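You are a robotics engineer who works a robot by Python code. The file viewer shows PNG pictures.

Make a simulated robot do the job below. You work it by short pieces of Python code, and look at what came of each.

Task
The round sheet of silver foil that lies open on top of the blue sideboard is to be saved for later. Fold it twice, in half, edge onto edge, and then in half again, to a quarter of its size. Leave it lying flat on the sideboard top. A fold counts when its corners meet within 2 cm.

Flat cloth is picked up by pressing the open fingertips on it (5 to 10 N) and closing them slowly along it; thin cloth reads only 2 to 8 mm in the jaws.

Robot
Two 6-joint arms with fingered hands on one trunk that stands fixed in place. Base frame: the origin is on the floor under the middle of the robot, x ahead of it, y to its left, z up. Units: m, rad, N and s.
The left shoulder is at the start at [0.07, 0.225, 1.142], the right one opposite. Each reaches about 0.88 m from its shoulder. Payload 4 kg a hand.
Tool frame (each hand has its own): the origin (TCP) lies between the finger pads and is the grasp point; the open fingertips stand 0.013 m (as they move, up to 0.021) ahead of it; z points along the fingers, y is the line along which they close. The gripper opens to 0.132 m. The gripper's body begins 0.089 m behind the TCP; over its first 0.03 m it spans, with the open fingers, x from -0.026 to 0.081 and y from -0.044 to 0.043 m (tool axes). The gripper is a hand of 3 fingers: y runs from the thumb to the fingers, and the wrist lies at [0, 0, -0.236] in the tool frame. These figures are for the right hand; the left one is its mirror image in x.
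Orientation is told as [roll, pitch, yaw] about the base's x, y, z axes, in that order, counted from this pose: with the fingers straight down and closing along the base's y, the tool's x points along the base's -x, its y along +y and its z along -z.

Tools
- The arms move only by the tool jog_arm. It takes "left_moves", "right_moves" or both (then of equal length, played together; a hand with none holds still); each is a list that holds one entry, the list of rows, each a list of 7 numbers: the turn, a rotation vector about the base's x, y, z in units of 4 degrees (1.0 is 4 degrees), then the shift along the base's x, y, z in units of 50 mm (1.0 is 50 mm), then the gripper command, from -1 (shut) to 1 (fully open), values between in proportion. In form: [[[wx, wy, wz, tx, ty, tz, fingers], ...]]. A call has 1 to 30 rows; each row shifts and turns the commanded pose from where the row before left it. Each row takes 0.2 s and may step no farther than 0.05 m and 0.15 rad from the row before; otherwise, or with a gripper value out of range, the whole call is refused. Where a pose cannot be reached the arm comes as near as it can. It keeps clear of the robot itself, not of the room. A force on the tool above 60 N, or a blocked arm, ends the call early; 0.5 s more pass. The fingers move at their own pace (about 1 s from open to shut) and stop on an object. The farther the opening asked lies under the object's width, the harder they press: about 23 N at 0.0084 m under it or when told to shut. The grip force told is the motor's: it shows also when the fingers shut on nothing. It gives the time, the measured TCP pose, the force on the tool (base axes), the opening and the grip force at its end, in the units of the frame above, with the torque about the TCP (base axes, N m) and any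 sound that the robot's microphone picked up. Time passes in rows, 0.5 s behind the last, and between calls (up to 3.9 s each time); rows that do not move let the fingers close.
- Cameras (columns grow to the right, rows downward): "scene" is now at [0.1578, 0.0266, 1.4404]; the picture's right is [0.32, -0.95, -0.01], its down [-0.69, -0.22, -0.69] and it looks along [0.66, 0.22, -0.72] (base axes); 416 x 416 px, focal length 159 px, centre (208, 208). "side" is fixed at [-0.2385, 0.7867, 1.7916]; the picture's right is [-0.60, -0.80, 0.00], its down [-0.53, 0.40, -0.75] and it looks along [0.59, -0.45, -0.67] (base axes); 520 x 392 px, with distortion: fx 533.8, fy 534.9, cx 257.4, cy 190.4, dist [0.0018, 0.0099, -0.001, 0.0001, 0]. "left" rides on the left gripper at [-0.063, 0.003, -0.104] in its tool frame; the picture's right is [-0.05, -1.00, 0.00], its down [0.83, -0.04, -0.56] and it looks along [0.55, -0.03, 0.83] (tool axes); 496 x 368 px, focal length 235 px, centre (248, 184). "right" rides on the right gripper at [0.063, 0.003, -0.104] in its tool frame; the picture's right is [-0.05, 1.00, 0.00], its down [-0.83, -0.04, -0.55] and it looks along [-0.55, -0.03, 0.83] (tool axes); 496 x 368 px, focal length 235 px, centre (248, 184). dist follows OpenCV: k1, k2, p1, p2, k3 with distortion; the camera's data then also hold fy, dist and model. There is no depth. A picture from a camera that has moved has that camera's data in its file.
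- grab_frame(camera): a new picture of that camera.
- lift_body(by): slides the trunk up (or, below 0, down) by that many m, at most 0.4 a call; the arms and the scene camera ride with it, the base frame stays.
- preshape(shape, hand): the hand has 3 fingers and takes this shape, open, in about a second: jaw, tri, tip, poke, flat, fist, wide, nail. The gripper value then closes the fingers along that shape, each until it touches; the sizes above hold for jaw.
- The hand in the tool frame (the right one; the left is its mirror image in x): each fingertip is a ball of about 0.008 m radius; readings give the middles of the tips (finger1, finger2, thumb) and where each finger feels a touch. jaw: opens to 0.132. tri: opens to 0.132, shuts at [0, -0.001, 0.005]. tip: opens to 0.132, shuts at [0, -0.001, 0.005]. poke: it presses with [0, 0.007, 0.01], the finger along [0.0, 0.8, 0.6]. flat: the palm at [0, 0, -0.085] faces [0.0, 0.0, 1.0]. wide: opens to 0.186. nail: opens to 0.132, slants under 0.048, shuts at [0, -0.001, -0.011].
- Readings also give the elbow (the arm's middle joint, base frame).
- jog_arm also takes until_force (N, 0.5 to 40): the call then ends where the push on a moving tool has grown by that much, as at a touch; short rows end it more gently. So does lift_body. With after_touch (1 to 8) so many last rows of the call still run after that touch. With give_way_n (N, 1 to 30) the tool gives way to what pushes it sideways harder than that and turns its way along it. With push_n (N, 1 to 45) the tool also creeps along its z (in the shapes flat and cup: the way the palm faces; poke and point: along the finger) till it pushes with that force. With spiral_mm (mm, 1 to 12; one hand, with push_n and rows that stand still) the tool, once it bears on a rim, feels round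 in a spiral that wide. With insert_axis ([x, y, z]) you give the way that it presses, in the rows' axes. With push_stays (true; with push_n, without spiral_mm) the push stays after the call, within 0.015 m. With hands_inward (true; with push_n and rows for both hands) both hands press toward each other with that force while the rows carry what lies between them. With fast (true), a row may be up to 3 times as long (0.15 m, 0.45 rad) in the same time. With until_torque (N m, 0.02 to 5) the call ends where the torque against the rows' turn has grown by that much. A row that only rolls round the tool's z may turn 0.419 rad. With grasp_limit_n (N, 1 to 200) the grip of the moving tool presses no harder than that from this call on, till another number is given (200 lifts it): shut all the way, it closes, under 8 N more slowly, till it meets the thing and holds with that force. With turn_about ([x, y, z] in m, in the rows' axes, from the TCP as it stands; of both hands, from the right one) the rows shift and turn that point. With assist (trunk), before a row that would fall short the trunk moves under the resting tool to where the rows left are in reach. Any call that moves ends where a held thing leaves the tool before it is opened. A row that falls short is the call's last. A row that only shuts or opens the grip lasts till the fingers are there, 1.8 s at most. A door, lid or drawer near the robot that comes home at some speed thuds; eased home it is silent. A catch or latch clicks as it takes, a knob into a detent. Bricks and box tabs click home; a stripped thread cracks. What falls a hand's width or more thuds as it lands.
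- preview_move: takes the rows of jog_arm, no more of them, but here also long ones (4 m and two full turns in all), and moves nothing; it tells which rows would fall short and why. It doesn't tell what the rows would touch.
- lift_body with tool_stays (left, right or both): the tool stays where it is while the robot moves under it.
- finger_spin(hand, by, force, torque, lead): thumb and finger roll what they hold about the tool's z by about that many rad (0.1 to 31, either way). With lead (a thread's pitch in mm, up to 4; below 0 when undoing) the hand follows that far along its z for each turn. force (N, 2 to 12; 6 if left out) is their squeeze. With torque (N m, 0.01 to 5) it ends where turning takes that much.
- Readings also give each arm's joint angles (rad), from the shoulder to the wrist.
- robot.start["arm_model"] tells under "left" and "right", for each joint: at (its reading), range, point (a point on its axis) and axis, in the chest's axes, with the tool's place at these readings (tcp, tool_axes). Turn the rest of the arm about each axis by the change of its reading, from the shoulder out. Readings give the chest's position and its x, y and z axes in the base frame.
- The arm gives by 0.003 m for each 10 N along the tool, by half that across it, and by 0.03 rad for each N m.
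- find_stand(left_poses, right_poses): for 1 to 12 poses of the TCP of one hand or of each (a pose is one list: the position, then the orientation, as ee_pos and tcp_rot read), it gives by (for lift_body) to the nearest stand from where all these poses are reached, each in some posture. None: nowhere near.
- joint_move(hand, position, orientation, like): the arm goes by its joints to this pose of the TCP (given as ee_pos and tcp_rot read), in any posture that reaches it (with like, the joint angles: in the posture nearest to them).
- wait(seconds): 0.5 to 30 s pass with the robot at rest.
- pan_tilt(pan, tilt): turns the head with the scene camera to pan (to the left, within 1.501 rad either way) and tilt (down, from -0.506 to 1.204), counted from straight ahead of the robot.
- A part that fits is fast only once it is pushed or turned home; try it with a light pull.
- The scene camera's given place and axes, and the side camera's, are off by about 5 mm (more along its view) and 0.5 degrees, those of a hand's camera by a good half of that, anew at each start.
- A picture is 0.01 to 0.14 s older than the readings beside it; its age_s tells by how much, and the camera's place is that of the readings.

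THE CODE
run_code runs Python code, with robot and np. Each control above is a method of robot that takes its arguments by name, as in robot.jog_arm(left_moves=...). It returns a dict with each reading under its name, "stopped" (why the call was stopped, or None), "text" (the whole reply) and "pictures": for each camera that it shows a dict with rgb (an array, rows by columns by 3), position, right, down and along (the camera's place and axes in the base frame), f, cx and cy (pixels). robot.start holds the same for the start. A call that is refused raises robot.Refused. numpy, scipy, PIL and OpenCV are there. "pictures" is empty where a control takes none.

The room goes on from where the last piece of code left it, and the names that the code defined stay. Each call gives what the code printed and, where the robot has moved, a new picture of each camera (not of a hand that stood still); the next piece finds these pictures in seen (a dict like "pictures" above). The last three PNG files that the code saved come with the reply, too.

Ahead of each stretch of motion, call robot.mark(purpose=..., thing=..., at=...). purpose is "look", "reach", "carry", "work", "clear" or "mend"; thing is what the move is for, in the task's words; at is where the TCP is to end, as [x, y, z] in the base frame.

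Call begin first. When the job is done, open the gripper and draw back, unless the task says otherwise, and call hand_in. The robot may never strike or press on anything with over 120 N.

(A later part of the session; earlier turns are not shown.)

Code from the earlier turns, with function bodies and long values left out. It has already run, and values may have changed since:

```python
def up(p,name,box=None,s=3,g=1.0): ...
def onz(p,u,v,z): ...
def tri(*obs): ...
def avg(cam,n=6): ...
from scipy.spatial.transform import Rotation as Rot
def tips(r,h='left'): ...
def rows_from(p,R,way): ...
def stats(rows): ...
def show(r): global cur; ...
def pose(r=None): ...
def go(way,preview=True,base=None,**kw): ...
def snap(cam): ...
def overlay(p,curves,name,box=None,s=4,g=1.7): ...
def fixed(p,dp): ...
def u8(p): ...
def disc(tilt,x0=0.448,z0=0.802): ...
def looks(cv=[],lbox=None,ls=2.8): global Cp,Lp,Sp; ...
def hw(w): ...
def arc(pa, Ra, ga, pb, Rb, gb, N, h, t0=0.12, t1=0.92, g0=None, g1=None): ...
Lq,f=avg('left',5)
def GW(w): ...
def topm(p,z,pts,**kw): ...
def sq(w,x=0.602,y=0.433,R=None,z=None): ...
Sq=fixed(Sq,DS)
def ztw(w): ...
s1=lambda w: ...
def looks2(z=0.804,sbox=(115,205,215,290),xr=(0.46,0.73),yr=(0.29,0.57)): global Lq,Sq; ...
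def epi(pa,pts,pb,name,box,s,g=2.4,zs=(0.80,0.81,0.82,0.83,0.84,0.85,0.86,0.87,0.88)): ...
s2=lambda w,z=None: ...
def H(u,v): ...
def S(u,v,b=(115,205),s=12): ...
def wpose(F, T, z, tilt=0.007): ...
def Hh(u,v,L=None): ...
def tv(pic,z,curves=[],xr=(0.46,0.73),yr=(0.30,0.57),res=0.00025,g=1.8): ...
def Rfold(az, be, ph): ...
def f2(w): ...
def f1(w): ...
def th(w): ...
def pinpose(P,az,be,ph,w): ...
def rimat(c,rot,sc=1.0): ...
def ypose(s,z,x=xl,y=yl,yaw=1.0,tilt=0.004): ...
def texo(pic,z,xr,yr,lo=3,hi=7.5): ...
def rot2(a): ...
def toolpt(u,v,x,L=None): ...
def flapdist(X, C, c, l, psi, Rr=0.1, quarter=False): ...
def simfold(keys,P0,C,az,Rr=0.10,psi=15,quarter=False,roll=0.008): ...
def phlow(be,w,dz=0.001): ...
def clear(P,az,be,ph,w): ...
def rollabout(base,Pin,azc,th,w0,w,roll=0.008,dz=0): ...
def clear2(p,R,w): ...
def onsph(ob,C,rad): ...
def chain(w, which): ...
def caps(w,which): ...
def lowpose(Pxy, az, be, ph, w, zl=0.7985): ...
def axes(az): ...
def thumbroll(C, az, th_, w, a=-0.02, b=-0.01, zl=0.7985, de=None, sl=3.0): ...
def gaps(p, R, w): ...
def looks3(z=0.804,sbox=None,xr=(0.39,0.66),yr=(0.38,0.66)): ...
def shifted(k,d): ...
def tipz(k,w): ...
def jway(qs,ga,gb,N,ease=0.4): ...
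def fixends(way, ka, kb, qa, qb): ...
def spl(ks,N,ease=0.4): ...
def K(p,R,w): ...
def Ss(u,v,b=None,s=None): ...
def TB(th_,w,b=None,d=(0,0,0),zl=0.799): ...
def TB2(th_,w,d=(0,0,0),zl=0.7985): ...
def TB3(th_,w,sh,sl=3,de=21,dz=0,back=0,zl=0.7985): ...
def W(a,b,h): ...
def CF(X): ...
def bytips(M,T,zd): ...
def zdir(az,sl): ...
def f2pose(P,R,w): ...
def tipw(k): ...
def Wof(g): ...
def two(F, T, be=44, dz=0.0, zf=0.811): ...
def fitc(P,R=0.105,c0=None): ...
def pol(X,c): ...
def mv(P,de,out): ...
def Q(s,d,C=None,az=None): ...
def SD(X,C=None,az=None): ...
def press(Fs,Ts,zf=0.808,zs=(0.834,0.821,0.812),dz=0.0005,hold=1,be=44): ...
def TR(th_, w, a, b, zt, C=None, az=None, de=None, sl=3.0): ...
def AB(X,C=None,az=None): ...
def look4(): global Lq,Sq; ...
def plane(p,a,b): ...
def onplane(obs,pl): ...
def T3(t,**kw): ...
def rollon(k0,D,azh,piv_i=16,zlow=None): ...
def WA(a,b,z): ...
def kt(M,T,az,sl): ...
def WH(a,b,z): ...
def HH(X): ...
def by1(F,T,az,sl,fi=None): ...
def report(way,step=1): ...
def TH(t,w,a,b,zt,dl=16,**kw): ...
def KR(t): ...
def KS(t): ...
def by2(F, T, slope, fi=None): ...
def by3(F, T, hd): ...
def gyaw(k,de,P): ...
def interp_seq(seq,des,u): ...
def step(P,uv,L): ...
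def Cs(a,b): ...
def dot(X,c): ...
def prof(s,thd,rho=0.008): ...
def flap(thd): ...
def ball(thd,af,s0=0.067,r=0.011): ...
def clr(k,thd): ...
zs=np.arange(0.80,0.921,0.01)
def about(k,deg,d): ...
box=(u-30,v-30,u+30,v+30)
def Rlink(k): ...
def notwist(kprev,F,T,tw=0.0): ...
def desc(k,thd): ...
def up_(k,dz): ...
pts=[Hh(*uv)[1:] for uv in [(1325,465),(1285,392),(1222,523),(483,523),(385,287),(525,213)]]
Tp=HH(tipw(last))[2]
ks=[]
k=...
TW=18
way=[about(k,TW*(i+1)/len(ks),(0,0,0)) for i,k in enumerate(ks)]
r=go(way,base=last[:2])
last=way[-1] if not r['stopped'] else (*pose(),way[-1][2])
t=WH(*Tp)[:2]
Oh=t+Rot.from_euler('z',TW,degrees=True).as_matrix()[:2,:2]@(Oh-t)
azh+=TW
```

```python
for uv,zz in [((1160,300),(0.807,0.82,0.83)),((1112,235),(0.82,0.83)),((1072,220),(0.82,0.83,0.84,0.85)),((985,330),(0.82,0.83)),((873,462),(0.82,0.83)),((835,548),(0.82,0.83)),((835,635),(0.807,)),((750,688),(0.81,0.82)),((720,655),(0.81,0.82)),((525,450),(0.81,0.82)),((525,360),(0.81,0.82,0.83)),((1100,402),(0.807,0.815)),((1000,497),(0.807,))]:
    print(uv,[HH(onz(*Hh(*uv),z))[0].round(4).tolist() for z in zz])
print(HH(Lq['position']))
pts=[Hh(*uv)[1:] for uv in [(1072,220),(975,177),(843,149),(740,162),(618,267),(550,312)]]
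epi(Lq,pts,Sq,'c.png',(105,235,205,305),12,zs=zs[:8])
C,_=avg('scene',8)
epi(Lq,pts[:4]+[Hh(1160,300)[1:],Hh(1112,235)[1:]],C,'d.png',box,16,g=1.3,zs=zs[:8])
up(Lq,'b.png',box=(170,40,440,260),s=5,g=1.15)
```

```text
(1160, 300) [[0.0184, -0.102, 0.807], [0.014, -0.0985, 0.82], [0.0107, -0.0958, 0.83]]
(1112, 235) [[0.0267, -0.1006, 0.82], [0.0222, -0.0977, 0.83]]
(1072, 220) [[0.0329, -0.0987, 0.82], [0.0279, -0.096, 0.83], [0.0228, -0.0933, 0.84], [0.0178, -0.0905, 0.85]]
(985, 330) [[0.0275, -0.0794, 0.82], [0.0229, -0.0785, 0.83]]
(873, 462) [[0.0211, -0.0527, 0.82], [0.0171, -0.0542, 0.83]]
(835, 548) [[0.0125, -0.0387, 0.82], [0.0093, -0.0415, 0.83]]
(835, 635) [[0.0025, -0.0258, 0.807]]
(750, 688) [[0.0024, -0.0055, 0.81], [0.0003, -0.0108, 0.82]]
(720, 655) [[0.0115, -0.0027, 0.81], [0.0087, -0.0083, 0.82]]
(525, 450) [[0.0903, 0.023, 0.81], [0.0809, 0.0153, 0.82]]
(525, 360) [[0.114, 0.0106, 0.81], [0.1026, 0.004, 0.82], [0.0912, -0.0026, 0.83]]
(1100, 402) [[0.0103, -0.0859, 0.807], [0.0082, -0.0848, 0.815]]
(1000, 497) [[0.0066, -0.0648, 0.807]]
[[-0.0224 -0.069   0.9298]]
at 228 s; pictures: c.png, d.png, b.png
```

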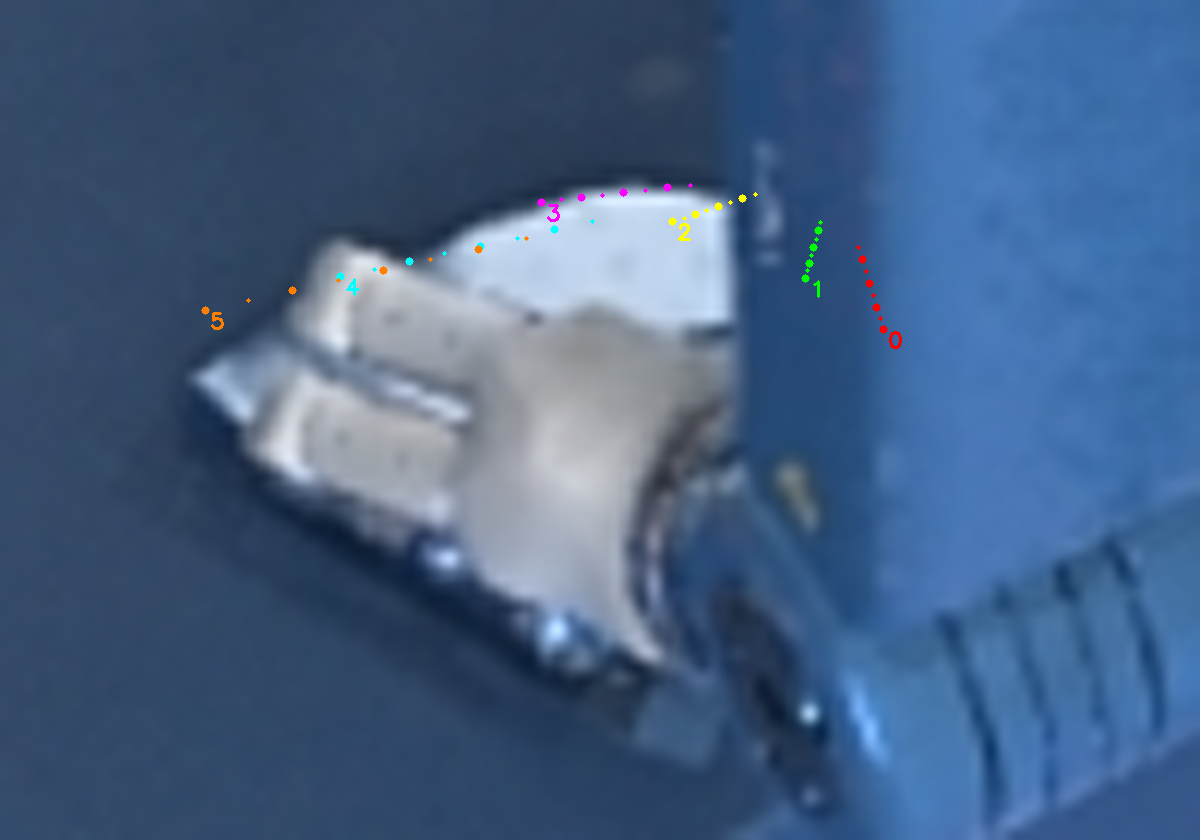

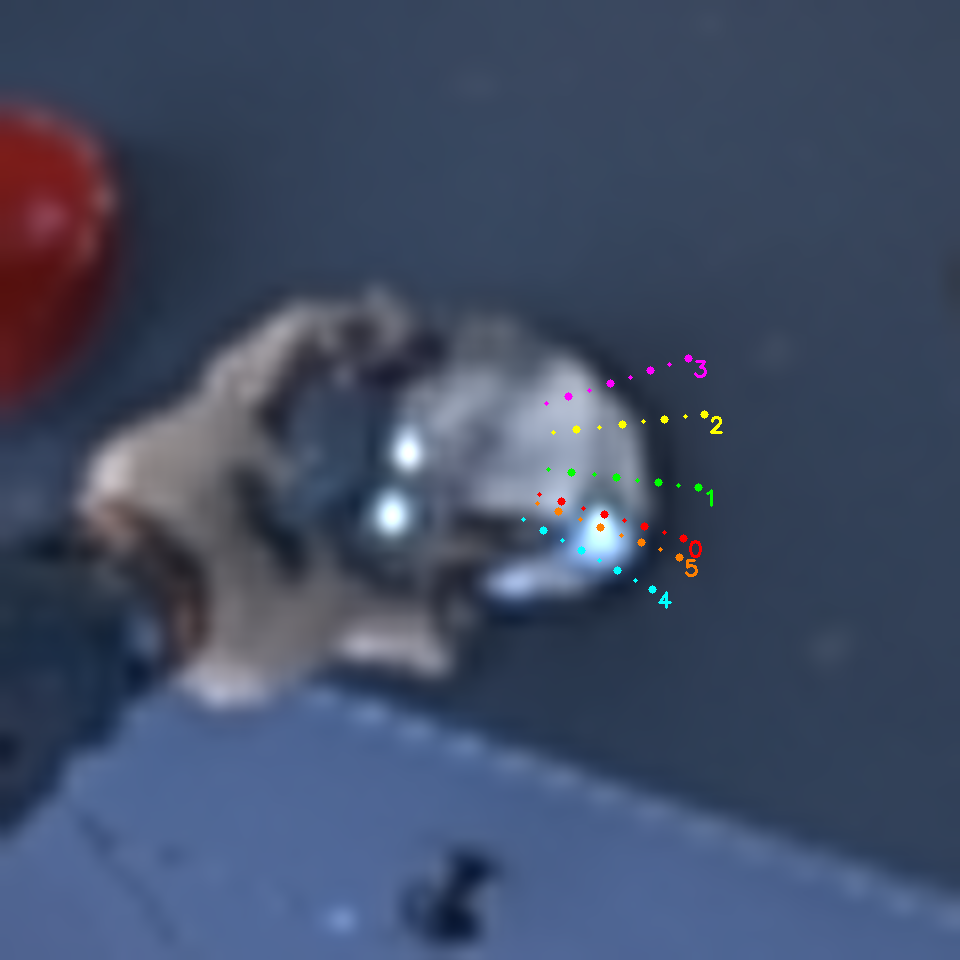

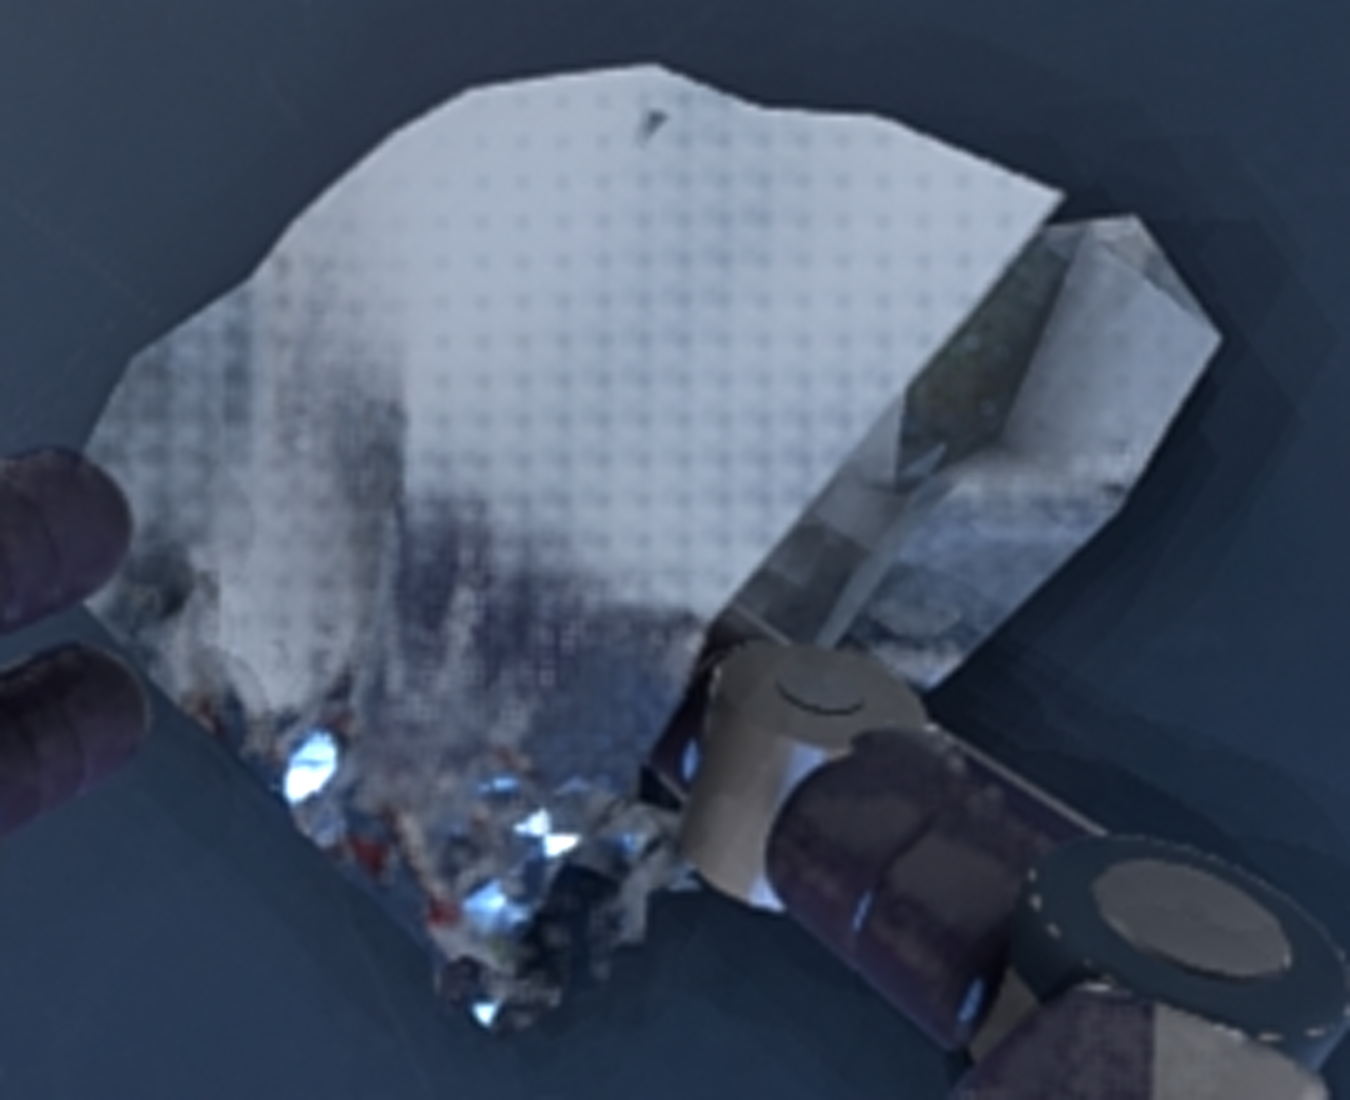

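```python
def Rlk(k,which):
    ch=chain(Wof(k[2]),which);t=ch[0,:3]-ch[1,:3];t/=np.linalg.norm(t);x=np.array([1.,0,0])
    return k[1]@np.c_[x,np.cross(t,x),t]
def nt2(kprev,F,T,which,tw=0.0,rng=25):
    Fw=WH(*F);Tw=WH(*T);d=Fw-Tw;L=np.linalg.norm(d);z=kprev[1][:,2]
    k0=by1(F,T,np.degrees(np.arctan2(z[1],z[0])),np.degrees(np.arcsin(-z[2])),fi=f2);w=Wof(k0[2]);A=Rlk(kprev,which);best=None
    for an in np.arange(-rng,rng,0.2):
        R=Rot.from_rotvec(np.radians(an)*d/L).as_matrix()@k0[1];k=(Tw-R@th(w),R,k0[2])
        e=abs(np.degrees(Rot.from_matrix(Rlk(k,which)@A.T).as_rotvec()[2])-tw)
        if best is None or e<best[0]: best=(e,k)
    return best[1]
def key2(F,T,sl):
    # finger2 and thumb tips given, the hand sloping by sl
    Fw=WH(*F);Tw=WH(*T);d=Fw-Tw;L=np.linalg.norm(d)
    k0=by1(F,T,np.degrees(np.arctan2(d[1],d[0]))-90,sl,fi=f2);w=Wof(k0[2])
    an=np.arange(-50,50,0.1);Rs=Rot.from_rotvec(np.outer(np.radians(an),d/L)).as_matrix()@k0[1]
    R=Rs[np.abs(np.degrees(np.arcsin(-Rs[:,2,2]))-sl).argmin()];return Tw-R@th(w),R,k0[2]
def twist(ks,which):
    return np.cumsum([np.degrees(Rot.from_matrix(Rlk(b,which)@Rlk(a,which).T).as_rotvec()[2]) for a,b in zip(ks[:-1],ks[1:])]).round(1)
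print(HH(tipw(last)).round(4),Wof(last[2]))
T0=(0.023,-0.046)
S=[((0.045,-0.006,0.840),(*T0,0.806),40),((0.041,-0.011,0.831),(*T0,0.806),43),((0.040,-0.012,0.822),(*T0,0.806),45),((0.040,-0.012,0.814),(*T0,0.807),46),((0.040,-0.012,0.808),(*T0,0.809),46),((0.040,-0.012,0.804),(*T0,0.812),46),
   ((0.040,-0.012,0.804),(0.017,-0.055,0.816),46),((0.040,-0.012,0.804),(0.009,-0.067,0.820),46),((0.040,-0.012,0.804),(0.001,-0.078,0.824),46),((0.040,-0.012,0.804),(-0.006,-0.088,0.828),46)]
ks=[key2(*s) for s in S]
for k in ks: desc(k,180)
print(twist([last]+ks,'t'),twist([last]+ks,'f2'));print(stats(rows_from(last[0],last[1],ks)))
```

```text
[[ 0.0596 -0.0104  0.8528]
 [ 0.05    0.0073  0.8398]
 [ 0.0226 -0.0486  0.8058]] 0.052901996234943266
180 [[0.056, -0.026, 0.848], [0.045, -0.006, 0.84], [0.023, -0.046, 0.806]] w 0.039 az 12 sl 40 [ 0.035  0.012 -0.     0.06 ] kn [[0.004, -0.056, 0.809], [-0.024, -0.066, 0.823]] [ 1.75  0.81  0.    1.65 -0.52  0.79  0.33] 0.0
180 [[0.052, -0.031, 0.839], [0.041, -0.011, 0.831], [0.023, -0.046, 0.806]] w 0.028 az 12 sl 43 [ 0.026  0.003 -0.     0.06 ] kn [[0.004, -0.056, 0.808], [-0.024, -0.067, 0.822]] [ 1.77  0.81  0.    1.65 -0.51  0.72  0.33] 0.0
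180 [[0.051, -0.031, 0.832], [0.04, -0.012, 0.822], [0.023, -0.046, 0.806]] w 0.022 az 1 sl 45 [ 0.019 -0.006 -0.001  0.066] kn [[0.004, -0.055, 0.81], [-0.025, -0.063, 0.824]] [ 1.77  0.88  0.    1.57 -0.85  0.61  0.66] 0.0
180 [[0.051, -0.029, 0.828], [0.04, -0.012, 0.814], [0.023, -0.046, 0.807]] w 0.02 az -13 sl 46 [ 0.012 -0.007 -0.005  0.062] kn [[0.004, -0.053, 0.813], [-0.024, -0.058, 0.83]] [ 1.73  0.9   0.    1.43 -1.36  0.59  1.25] 0.0
180 [[0.052, -0.026, 0.824], [0.04, -0.012, 0.808], [0.023, -0.046, 0.809]] w 0.019 az -26 sl 46 [ 0.006 -0.008 -0.008  0.06 ] kn [[0.004, -0.052, 0.818], [-0.023, -0.053, 0.837]] [ 1.66  0.89  0.    1.26 -1.73  0.7   1.79] 0.0
180 [[0.053, -0.023, 0.821], [0.04, -0.012, 0.804], [0.023, -0.046, 0.812]] w 0.02 az -37 sl 46 [ 0.001 -0.005 -0.008  0.059] kn [[0.005, -0.05, 0.823], [-0.02, -0.048, 0.845]] [ 1.57  0.85  0.    1.08 -1.94  0.86  2.18] 0.0
180 [[0.054, -0.022, 0.821], [0.04, -0.012, 0.804], [0.017, -0.055, 0.816]] w 0.032 az -41 sl 46 [ 0.001 -0.005 -0.008  0.06 ] kn [[0.0, -0.058, 0.829], [-0.023, -0.052, 0.852]] [ 1.55  0.85  0.    1.04 -2.    0.91  2.32] 0.0
180 [[0.055, -0.021, 0.82], [0.04, -0.012, 0.804], [0.009, -0.067, 0.82]] w 0.047 az -43 sl 46 [ 0.002 -0.005 -0.008  0.061] kn [[-0.007, -0.068, 0.834], [-0.028, -0.058, 0.858]] [ 1.56  0.85  0.    1.05 -2.03  0.92  2.38] 0.0
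180 [[0.055, -0.02, 0.82], [0.04, -0.012, 0.804], [0.001, -0.078, 0.824]] w 0.061 az -45 sl 46 [ 0.002 -0.005 -0.005  0.062] kn [[-0.014, -0.076, 0.839], [-0.033, -0.064, 0.864]] [ 1.58  0.85  0.    1.07 -2.06  0.92  2.41] 0.0
180 [[0.056, -0.02, 0.82], [0.04, -0.012, 0.804], [-0.006, -0.088, 0.828]] w 0.074 az -46 sl 46 [ 0.002 -0.006 -0.     0.063] kn [[-0.02, -0.082, 0.844], [-0.037, -0.068, 0.868]] [ 1.59  0.86  0.    1.09 -2.09  0.92  2.44] 0.0
[  3.6   5.1   2.9   1.4   1.2   1.2   0.3  -2.4  -6.6 -13. ] [-0.4 -1.2 -4.3 -6.5 -6.9 -6.6 -3.5  0.8  5.1 11.9]
n 10 max turn 0.244 max step 0.0071
at 228 s; pictures: none, as the robot has not moved
```

```python
S=[((0.046,-0.002,0.840),(*T0,0.806),39),((0.042,-0.009,0.833),(*T0,0.806),42),((0.040,-0.012,0.825),(*T0,0.806),44),((0.040,-0.012,0.819),(*T0,0.806),45),((0.040,-0.012,0.814),(*T0,0.807),46),((0.040,-0.012,0.809),(*T0,0.809),46),((0.040,-0.012,0.8045),(*T0,0.811),46),
   ((0.040,-0.012,0.8045),(0.018,-0.055,0.815),46),((0.040,-0.012,0.8045),(0.012,-0.068,0.819),46),((0.040,-0.012,0.8045),(0.005,-0.081,0.823),46),((0.040,-0.012,0.8045),(-0.002,-0.093,0.827),46)]
ks=[key2(*s) for s in S]
tw=[0,0,3,8,13,18,23,25,25,25,25]
way=[about(k,t_,(0,0,0)) for k,t_ in zip(ks[:8],tw)]
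tp=WH(*T0,0)[:2];O2=tp+Rot.from_euler('z',25,degrees=True).as_matrix()[:2,:2]@(Oh-tp);Oold,aold=Oh.copy(),azh
Oh,azh=O2,azh+25
way=way[:7]+[key2(*s) for s in S[7:]]
print(stats(rows_from(last[0],last[1],way)));report(way)
print(Oh,azh)
```

```text
n 11 max turn 0.197 max step 0.0074
0.042 [[0.064, -0.038, 0.85], [0.062, -0.016, 0.84], [0.023, -0.046, 0.806]] kn [-0.028, -0.041, 0.824] palm [-0.025, -0.028, 0.891] cam [-0.034, -0.069, 0.92] [ 1.74  0.85  0.    1.62 -0.65  0.79  0.46] 0.0 ([0.042, 0.033, 0.024, 0.05, 0.082, 0.096], 0.149)
0.031 [[0.058, -0.043, 0.841], [0.056, -0.02, 0.833], [0.023, -0.046, 0.806]] kn [-0.028, -0.044, 0.822] palm [-0.026, -0.036, 0.89] cam [-0.033, -0.078, 0.917] [ 1.76  0.82  0.    1.65 -0.54  0.74  0.36] 0.0 ([0.034, 0.026, 0.023, 0.052, 0.079, 0.097], 0.14)
0.024 [[0.054, -0.043, 0.834], [0.052, -0.021, 0.825], [0.023, -0.046, 0.806]] kn [-0.028, -0.045, 0.823] palm [-0.024, -0.032, 0.89] cam [-0.029, -0.072, 0.919] [ 1.77  0.84  0.    1.62 -0.62  0.67  0.49] 0.0 ([0.027, 0.018, 0.024, 0.052, 0.083, 0.097], 0.146)
0.021 [[0.054, -0.039, 0.831], [0.049, -0.018, 0.819], [0.023, -0.046, 0.806]] kn [-0.027, -0.046, 0.825] palm [-0.021, -0.026, 0.89] cam [-0.022, -0.062, 0.924] [ 1.77  0.86  0.    1.59 -0.76  0.63  0.72] 0.0 ([0.023, 0.012, 0.026, 0.052, 0.089, 0.097], 0.156)
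0.02 [[0.054, -0.035, 0.828], [0.047, -0.016, 0.814], [0.023, -0.046, 0.807]] kn [-0.026, -0.048, 0.83] palm [-0.017, -0.019, 0.89] cam [-0.013, -0.051, 0.929] [ 1.77  0.89  0.    1.55 -0.9   0.58  0.99] 0.0 ([0.02, 0.006, 0.03, 0.054, 0.097, 0.097], 0.17)
0.019 [[0.054, -0.03, 0.825], [0.044, -0.014, 0.809], [0.023, -0.046, 0.809]] kn [-0.024, -0.048, 0.836] palm [-0.013, -0.009, 0.89] cam [-0.003, -0.034, 0.933] [ 1.75  0.91  0.    1.5  -1.13  0.58  1.36] 0.0 ([0.017, 0.001, 0.036, 0.057, 0.105, 0.096], 0.188)
0.02 [[0.054, -0.025, 0.821], [0.041, -0.013, 0.804], [0.023, -0.046, 0.811]] kn [-0.021, -0.047, 0.843] palm [-0.009, -0.0, 0.89] cam [0.008, -0.018, 0.934] [ 1.73  0.92  0.    1.44 -1.32  0.59  1.73] 0.0 ([0.013, -0.003, 0.041, 0.061, 0.112, 0.095], 0.206)
0.031 [[0.054, -0.022, 0.821], [0.04, -0.012, 0.804], [0.018, -0.055, 0.815]] kn [-0.023, -0.054, 0.85] palm [-0.009, -0.001, 0.892] cam [0.011, -0.014, 0.936] [ 1.74  0.93  0.    1.45 -1.37  0.59  1.88] 0.0 ([0.013, -0.003, 0.049, 0.061, 0.115, 0.097], 0.201)
0.046 [[0.055, -0.02, 0.821], [0.04, -0.012, 0.804], [0.012, -0.068, 0.819]] kn [-0.026, -0.062, 0.857] palm [-0.011, -0.005, 0.894] cam [0.011, -0.016, 0.938] [ 1.75  0.93  0.    1.46 -1.36  0.58  1.94] 0.0 ([0.013, -0.003, 0.054, 0.061, 0.115, 0.099], 0.193)
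0.062 [[0.056, -0.02, 0.821], [0.04, -0.012, 0.804], [0.005, -0.081, 0.823]] kn [-0.03, -0.069, 0.862] palm [-0.013, -0.01, 0.896] cam [0.01, -0.019, 0.939] [ 1.77  0.93  0.    1.48 -1.37  0.58  1.98] 0.0 ([0.013, -0.003, 0.059, 0.062, 0.115, 0.1], 0.185)
0.076 [[0.056, -0.019, 0.821], [0.04, -0.012, 0.804], [-0.002, -0.093, 0.827]] kn [-0.034, -0.075, 0.867] palm [-0.016, -0.015, 0.897] cam [0.009, -0.023, 0.941] [ 1.78  0.93  0.    1.5  -1.38  0.57  2.  ] 0.0 ([0.013, -0.003, 0.064, 0.063, 0.116, 0.102], 0.178)
[0.49789804 0.51867755] 25.5
at 228 s; pictures: none, as the robot has not moved
```

```python
from scipy.spatial.transform import Slerp
def resample(k0,ks,N):
    al=[k0]+ks;P=np.array([k[0] for k in al]);Rs=Rot.from_matrix([k[1] for k in al]);g=[k[2] for k in al]
    d=np.maximum(np.linalg.norm(np.diff(P,axis=0),axis=1)/0.008,(Rs[1:]*Rs[:-1].inv()).magnitude()/0.14)+1e-6;Tt=np.r_[0,np.cumsum(d)];sl=Slerp(Tt,Rs)
    return [(np.array([np.interp(t,Tt,P[:,i]) for i in range(3)]),sl(min(t,Tt[-1])).as_matrix(),float(np.interp(t,Tt,g))) for t in np.linspace(0,Tt[-1],N+1)[1:]]
way2=resample(last,way[:7],9)+way[7:]
print(stats(rows_from(last[0],last[1],way2)))
robot.mark(purpose='work',thing='sheet of silver foil: press the second fold down and free the thumb',at=way2[-1][0].tolist())
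r=go(way2,base=last[:2]);last=way2[-1] if not r['stopped'] else (*pose(),way2[-1][2])
print(HH(tips(cur)).round(4));look4()
```

```text
n 13 max turn 0.122 max step 0.0074
stopped: None
time 231.5; ee_pos [0.5395, 0.4797, 0.8269]; tcp_rot [-0.192, -0.757, 0.002]; wrist_force [0.8, -5.8, 12.6]; torque [0.42, -0.07, -0.08]; width 0.0742; grasp_force 0.0; fingertips [[-0.0115, 0.0456, 0.0051], [0.0119, 0.0435, 0.0047], [0.0002, -0.0472, 0.0041]]; joint angles [1.773, 0.922, 0.0, 1.492, -1.377, 0.583, 1.995]; chest position [0.0242, -0.0043, 1.2918]
tips [[0.5572, 0.5235, 0.8248], [0.5396, 0.5215, 0.8093], [0.536, 0.4326, 0.8304]]
  > left_touch: [-, [0.0159, 0.0438, 0.0129], -]
  > left joints allow a turn about the tool's z of: [5.061, -0.873]
[[ 0.0556 -0.0211  0.8248]
 [ 0.0389 -0.0154  0.8093]
 [-0.0027 -0.0941  0.8304]]
at 232 s; pictures: scene, left, side, b.png, c.png
```

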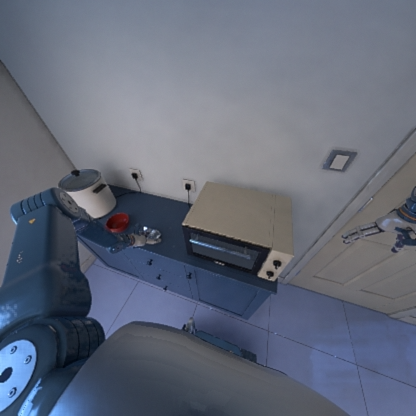

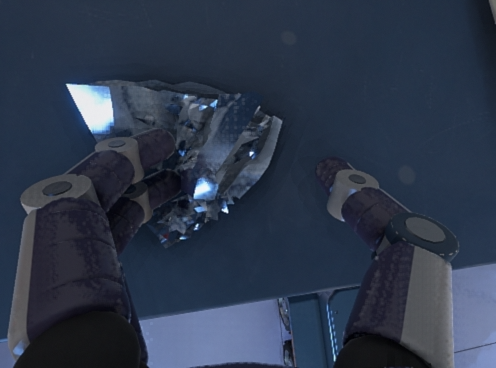

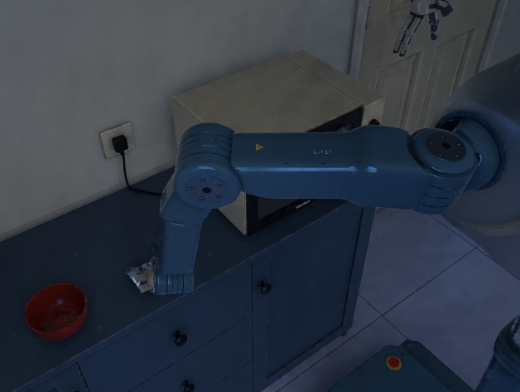

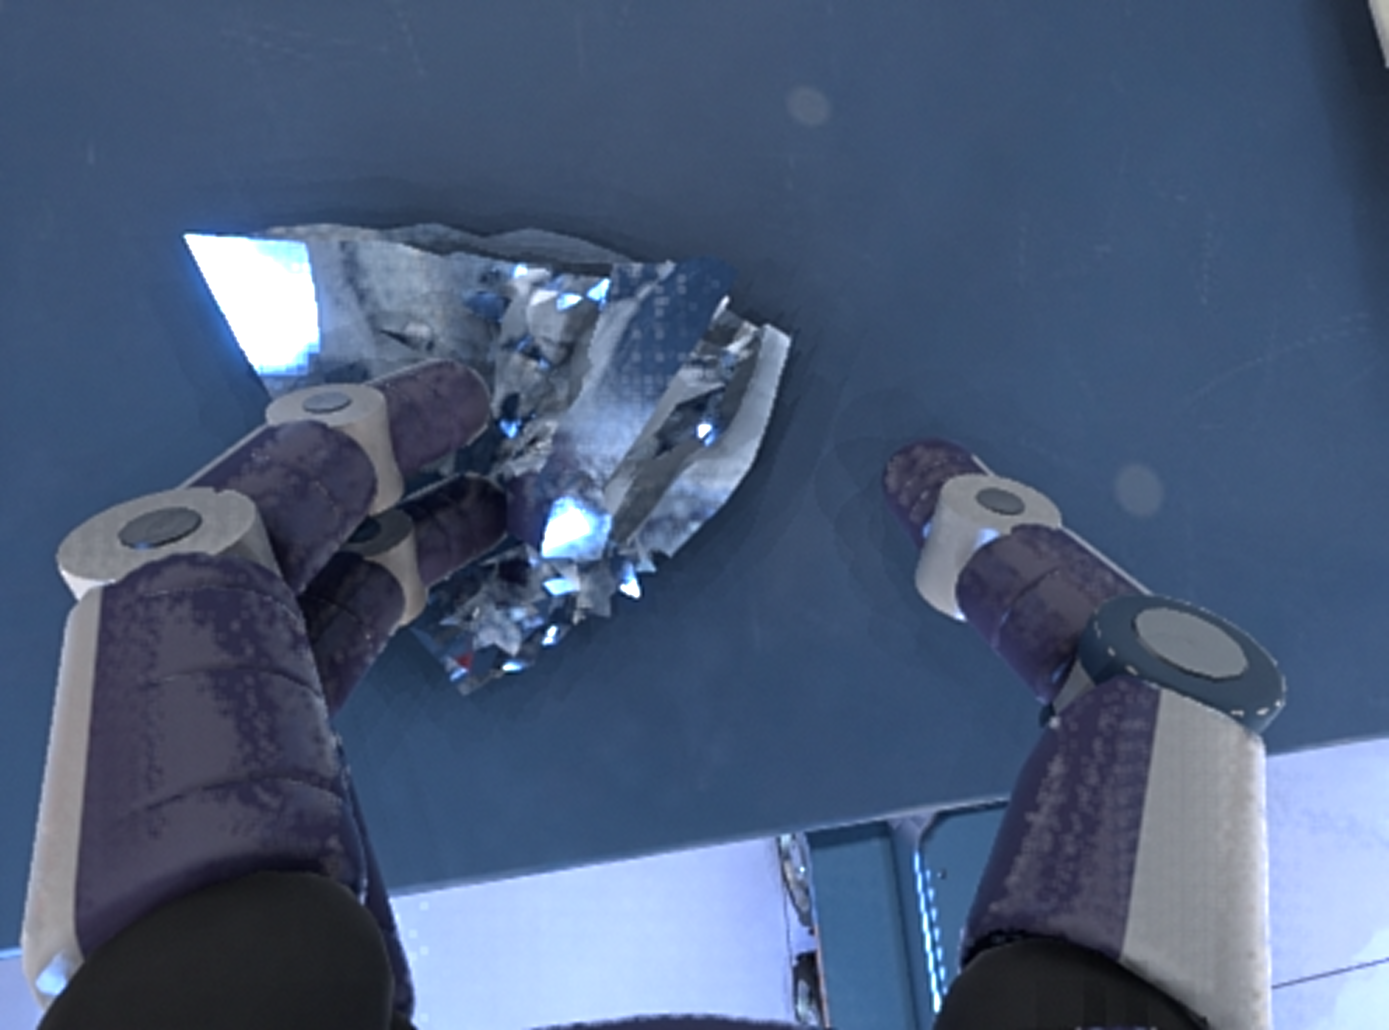

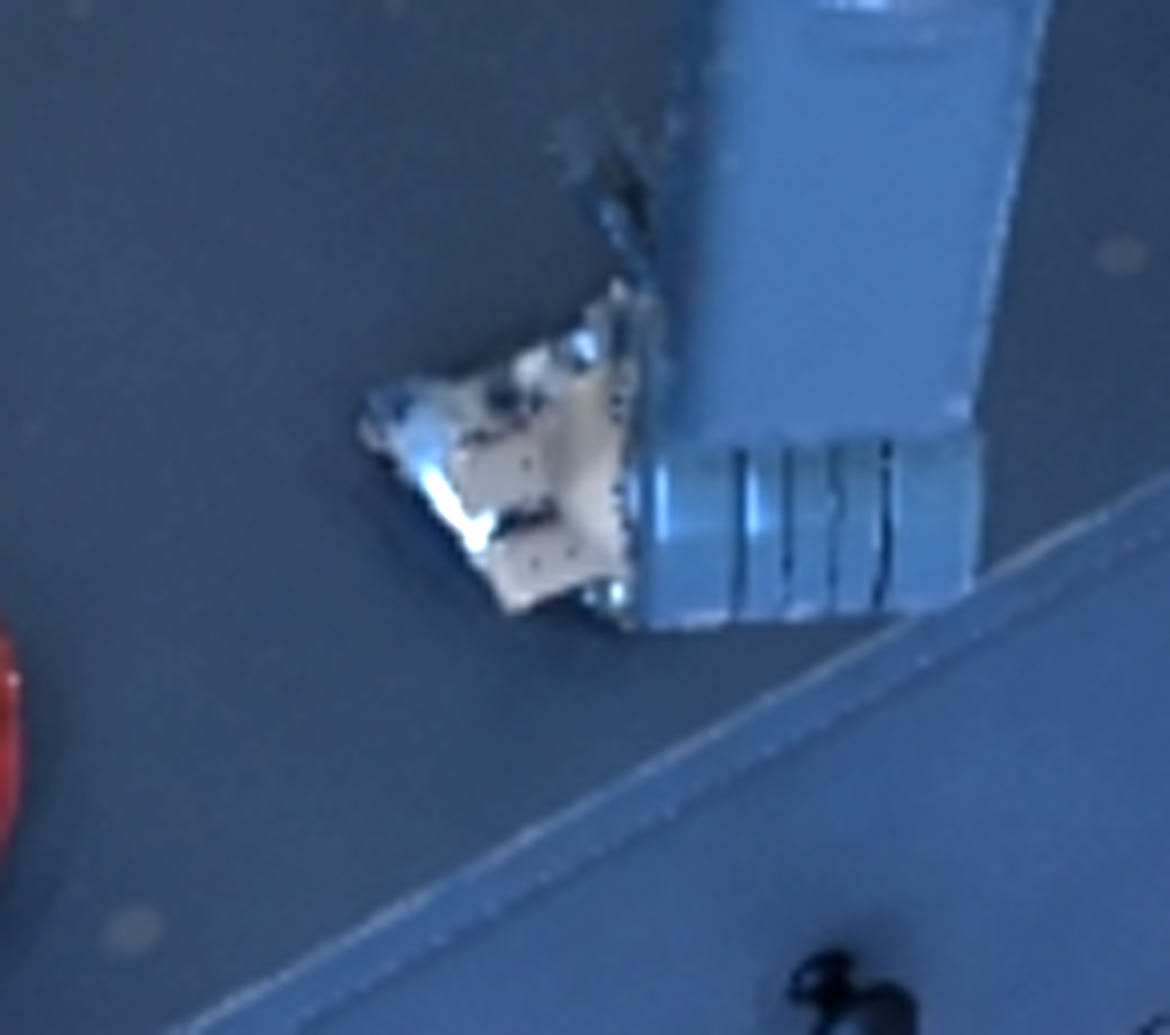

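```python
for uv,zz in [((790,337),(0.807,0.82)),((765,324),(0.807,0.82)),((737,270),(0.82,0.83,0.84)),((705,257),(0.82,0.83,0.84)),((725,300),(0.82,0.83)),((670,557),(0.807,)),((465,695),(0.807,)),((185,235),(0.807,0.82)),((530,230),(0.807,0.815)),((500,262),(0.807,0.815)),((612,268),(0.815,0.83)),((752,462),(0.807,)),((610,480),(0.82,0.83))]:
    print(uv,[onz(*Hh(*uv),z).round(4).tolist() for z in zz])
print(Lq['position'])
C,_=avg('scene',8)
pts=[Hh(*uv)[1:] for uv in [(790,337),(737,270),(705,257),(612,268),(530,230),(185,235)]]
epi(Lq,pts,C,'d.png',box,16,g=1.3,zs=zs[:6])
epi(Lq,pts,Sq,'c.png',(105,235,205,305),12,zs=zs[:6])
up(Lq,'b.png',box=(55,60,305,260),s=5.5,g=1.9)
```

```text
(790, 337) [[0.5772, 0.4479, 0.807], [0.5713, 0.4528, 0.82]]
(765, 324) [[0.5805, 0.4535, 0.807], [0.5742, 0.4579, 0.82]]
(737, 270) [[0.5863, 0.4627, 0.82], [0.5805, 0.4657, 0.83], [0.5747, 0.4687, 0.84]]
(705, 257) [[0.5892, 0.4693, 0.82], [0.5832, 0.4718, 0.83], [0.5771, 0.4742, 0.84]]
(725, 300) [[0.5796, 0.466, 0.82], [0.5743, 0.4687, 0.83]]
(670, 557) [[0.5284, 0.4801, 0.807]]
(465, 695) [[0.5047, 0.5221, 0.807]]
(185, 235) [[0.6005, 0.5728, 0.807], [0.5923, 0.5659, 0.82]]
(530, 230) [[0.603, 0.505, 0.807], [0.5978, 0.5047, 0.815]]
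(500, 262) [[0.5953, 0.5118, 0.807], [0.5905, 0.5111, 0.815]]
(612, 268) [[0.5894, 0.4883, 0.815], [0.5807, 0.4897, 0.83]]
(752, 462) [[0.5481, 0.4601, 0.807]]
(610, 480) [[0.5427, 0.4922, 0.82], [0.5404, 0.4929, 0.83]]
[0.5147 0.4999 0.9436]
at 232 s; pictures: d.png, c.png, b.png
```

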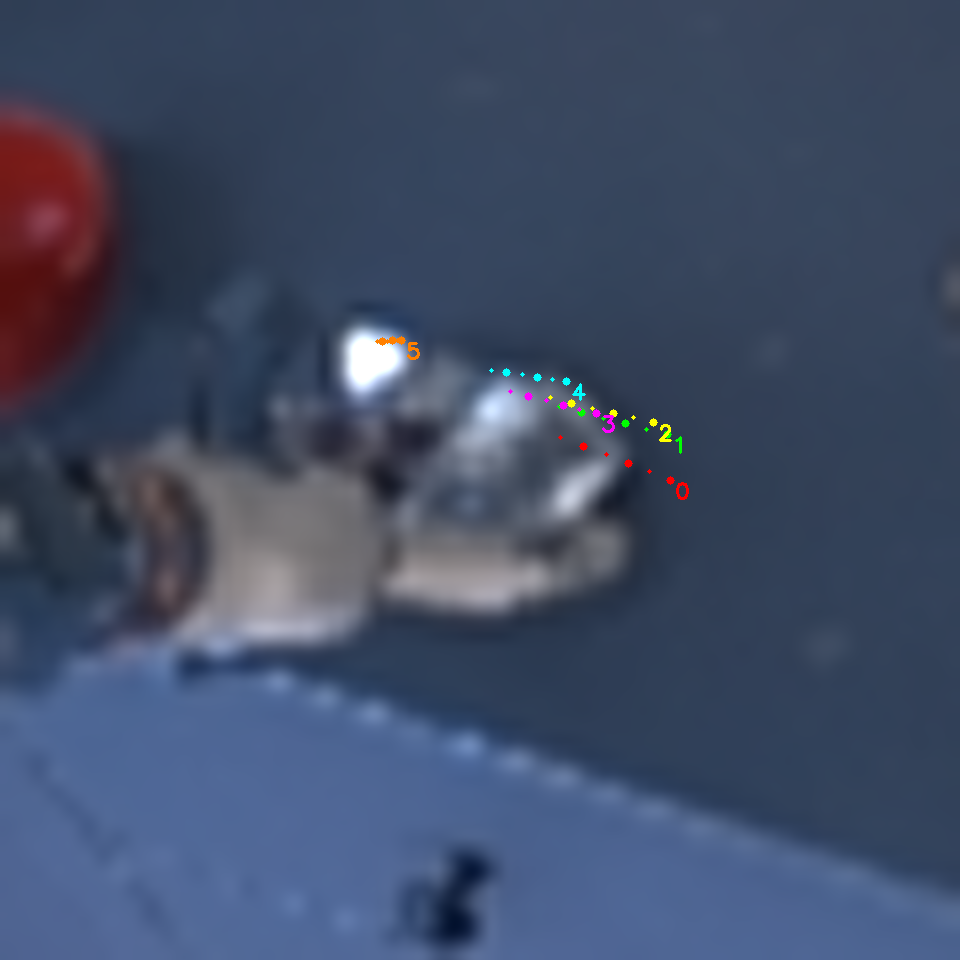

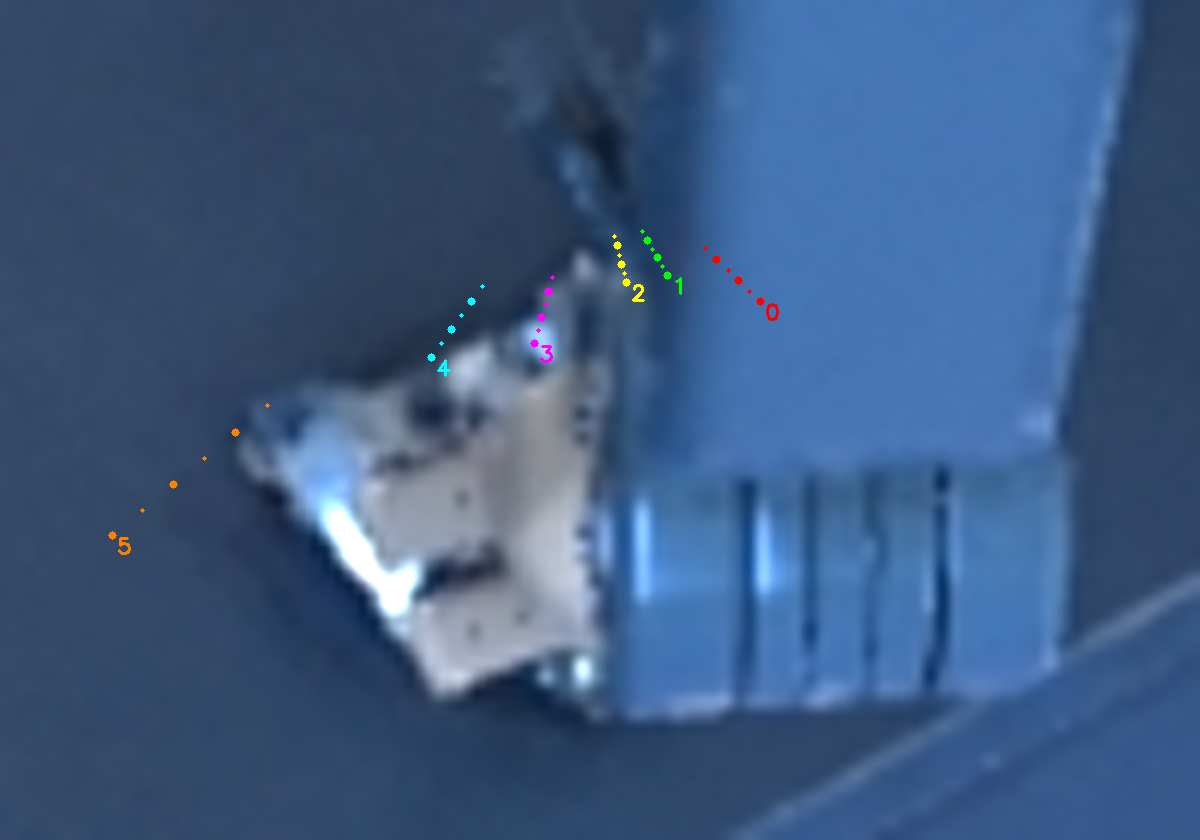

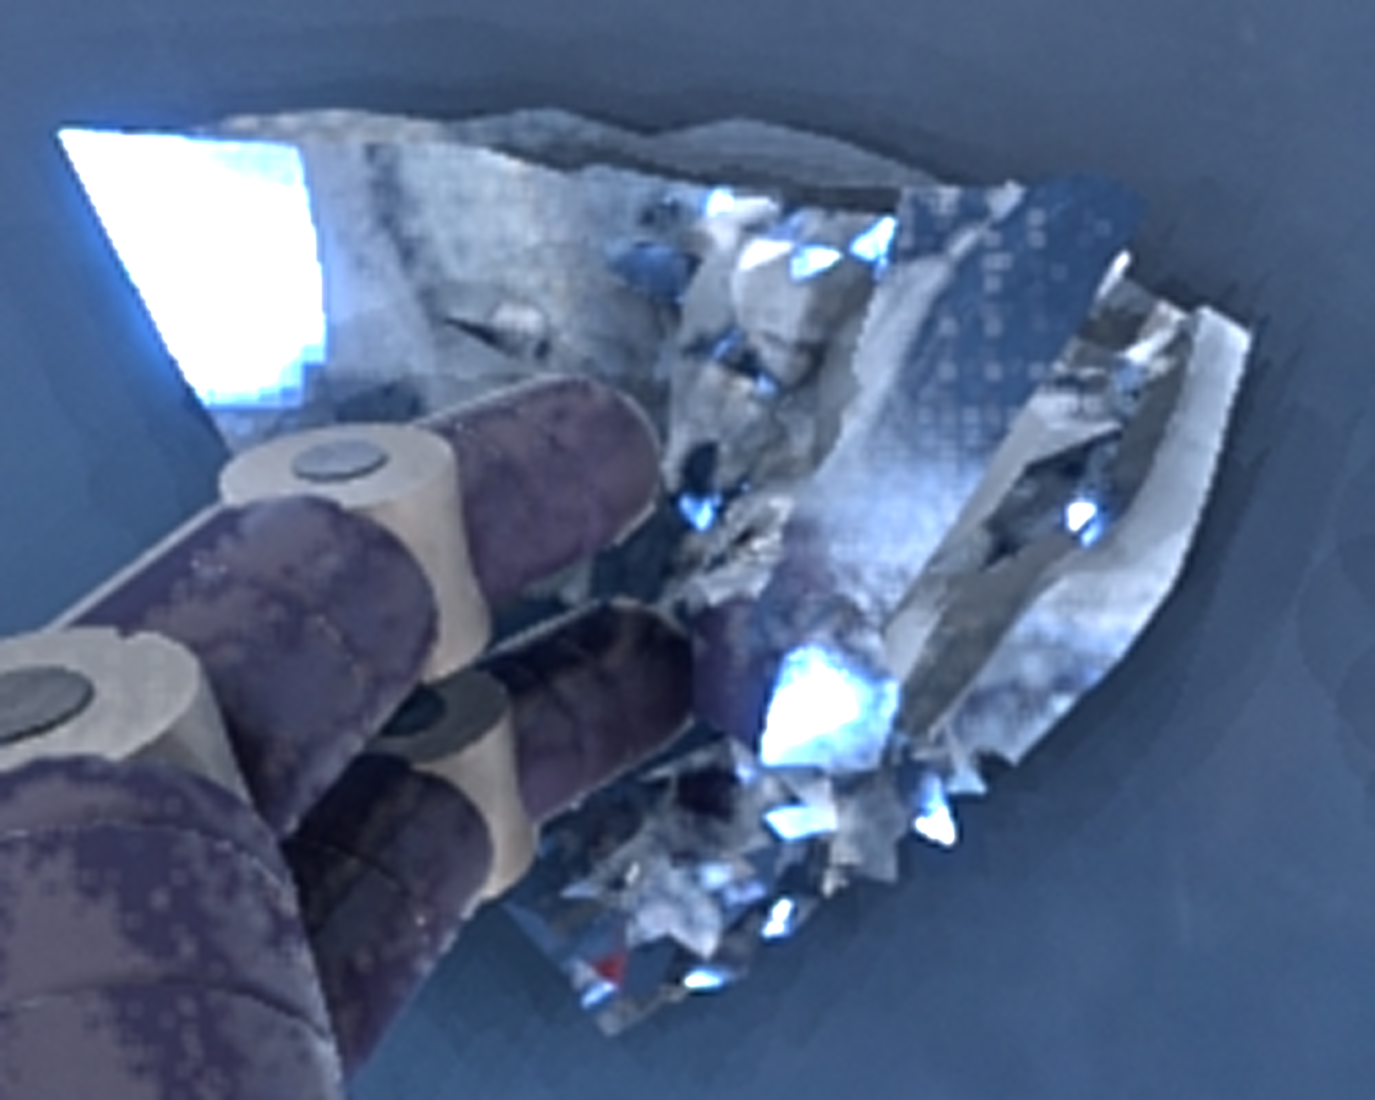

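```python
kH=two((0.565,0.538),(0.566,0.470),be=44,dz=0.002,zf=0.868)
way=[up_(last,0.010),up_(last,0.026)];way+=spl([way[-1],(0.5*(last[0]+kH[0])+[-0.004,0,0.022],last[1],last[2]),kH],4,ease=0.3)
for k in way: print(np.array(tipw(k)).round(3).tolist())
print(stats(rows_from(last[0],last[1],way)))
robot.mark(purpose='reach',thing='sheet of silver foil: raised crease and flap end',at=way[-1][0].tolist())
r=go(way,base=last[:2]);last=way[-1] if not r['stopped'] else (*pose(),way[-1][2])
look4()
```

```text
[[0.557, 0.525, 0.831], [0.539, 0.525, 0.814], [0.536, 0.434, 0.837]]
[[0.557, 0.525, 0.847], [0.539, 0.525, 0.83], [0.536, 0.434, 0.853]]
[[0.564, 0.534, 0.864], [0.546, 0.533, 0.847], [0.543, 0.442, 0.87]]
[[0.571, 0.538, 0.878], [0.554, 0.538, 0.862], [0.552, 0.453, 0.88]]
[[0.577, 0.537, 0.884], [0.56, 0.539, 0.868], [0.56, 0.463, 0.876]]
[[0.582, 0.535, 0.885], [0.565, 0.538, 0.868], [0.566, 0.47, 0.87]]
n 6 max turn 0.115 max step 0.0201
stopped: None
time 233.9; ee_pos [0.5673, 0.5038, 0.8748]; tcp_rot [0.137, -0.766, -0.206]; wrist_force [-0.2, 0.7, -0.1]; torque [0.02, -0.03, 0.0]; width 0.0503; grasp_force 0.0; fingertips [[-0.012, 0.0335, 0.0044], [0.0114, 0.0333, 0.0048], [0.0007, -0.0335, 0.0034]]; joint angles [1.998, 0.993, 0.0, 1.627, -0.902, 0.398, 1.321]; chest position [0.0247, -0.0006, 1.2905]
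tips [[0.5825, 0.5351, 0.8833], [0.5663, 0.5384, 0.8667], [0.5655, 0.4707, 0.8686]]
  > left joints allow a turn about the tool's z of: [4.363, -1.571]
at 234 s; pictures: scene, right, left, side, b.png, c.png
```

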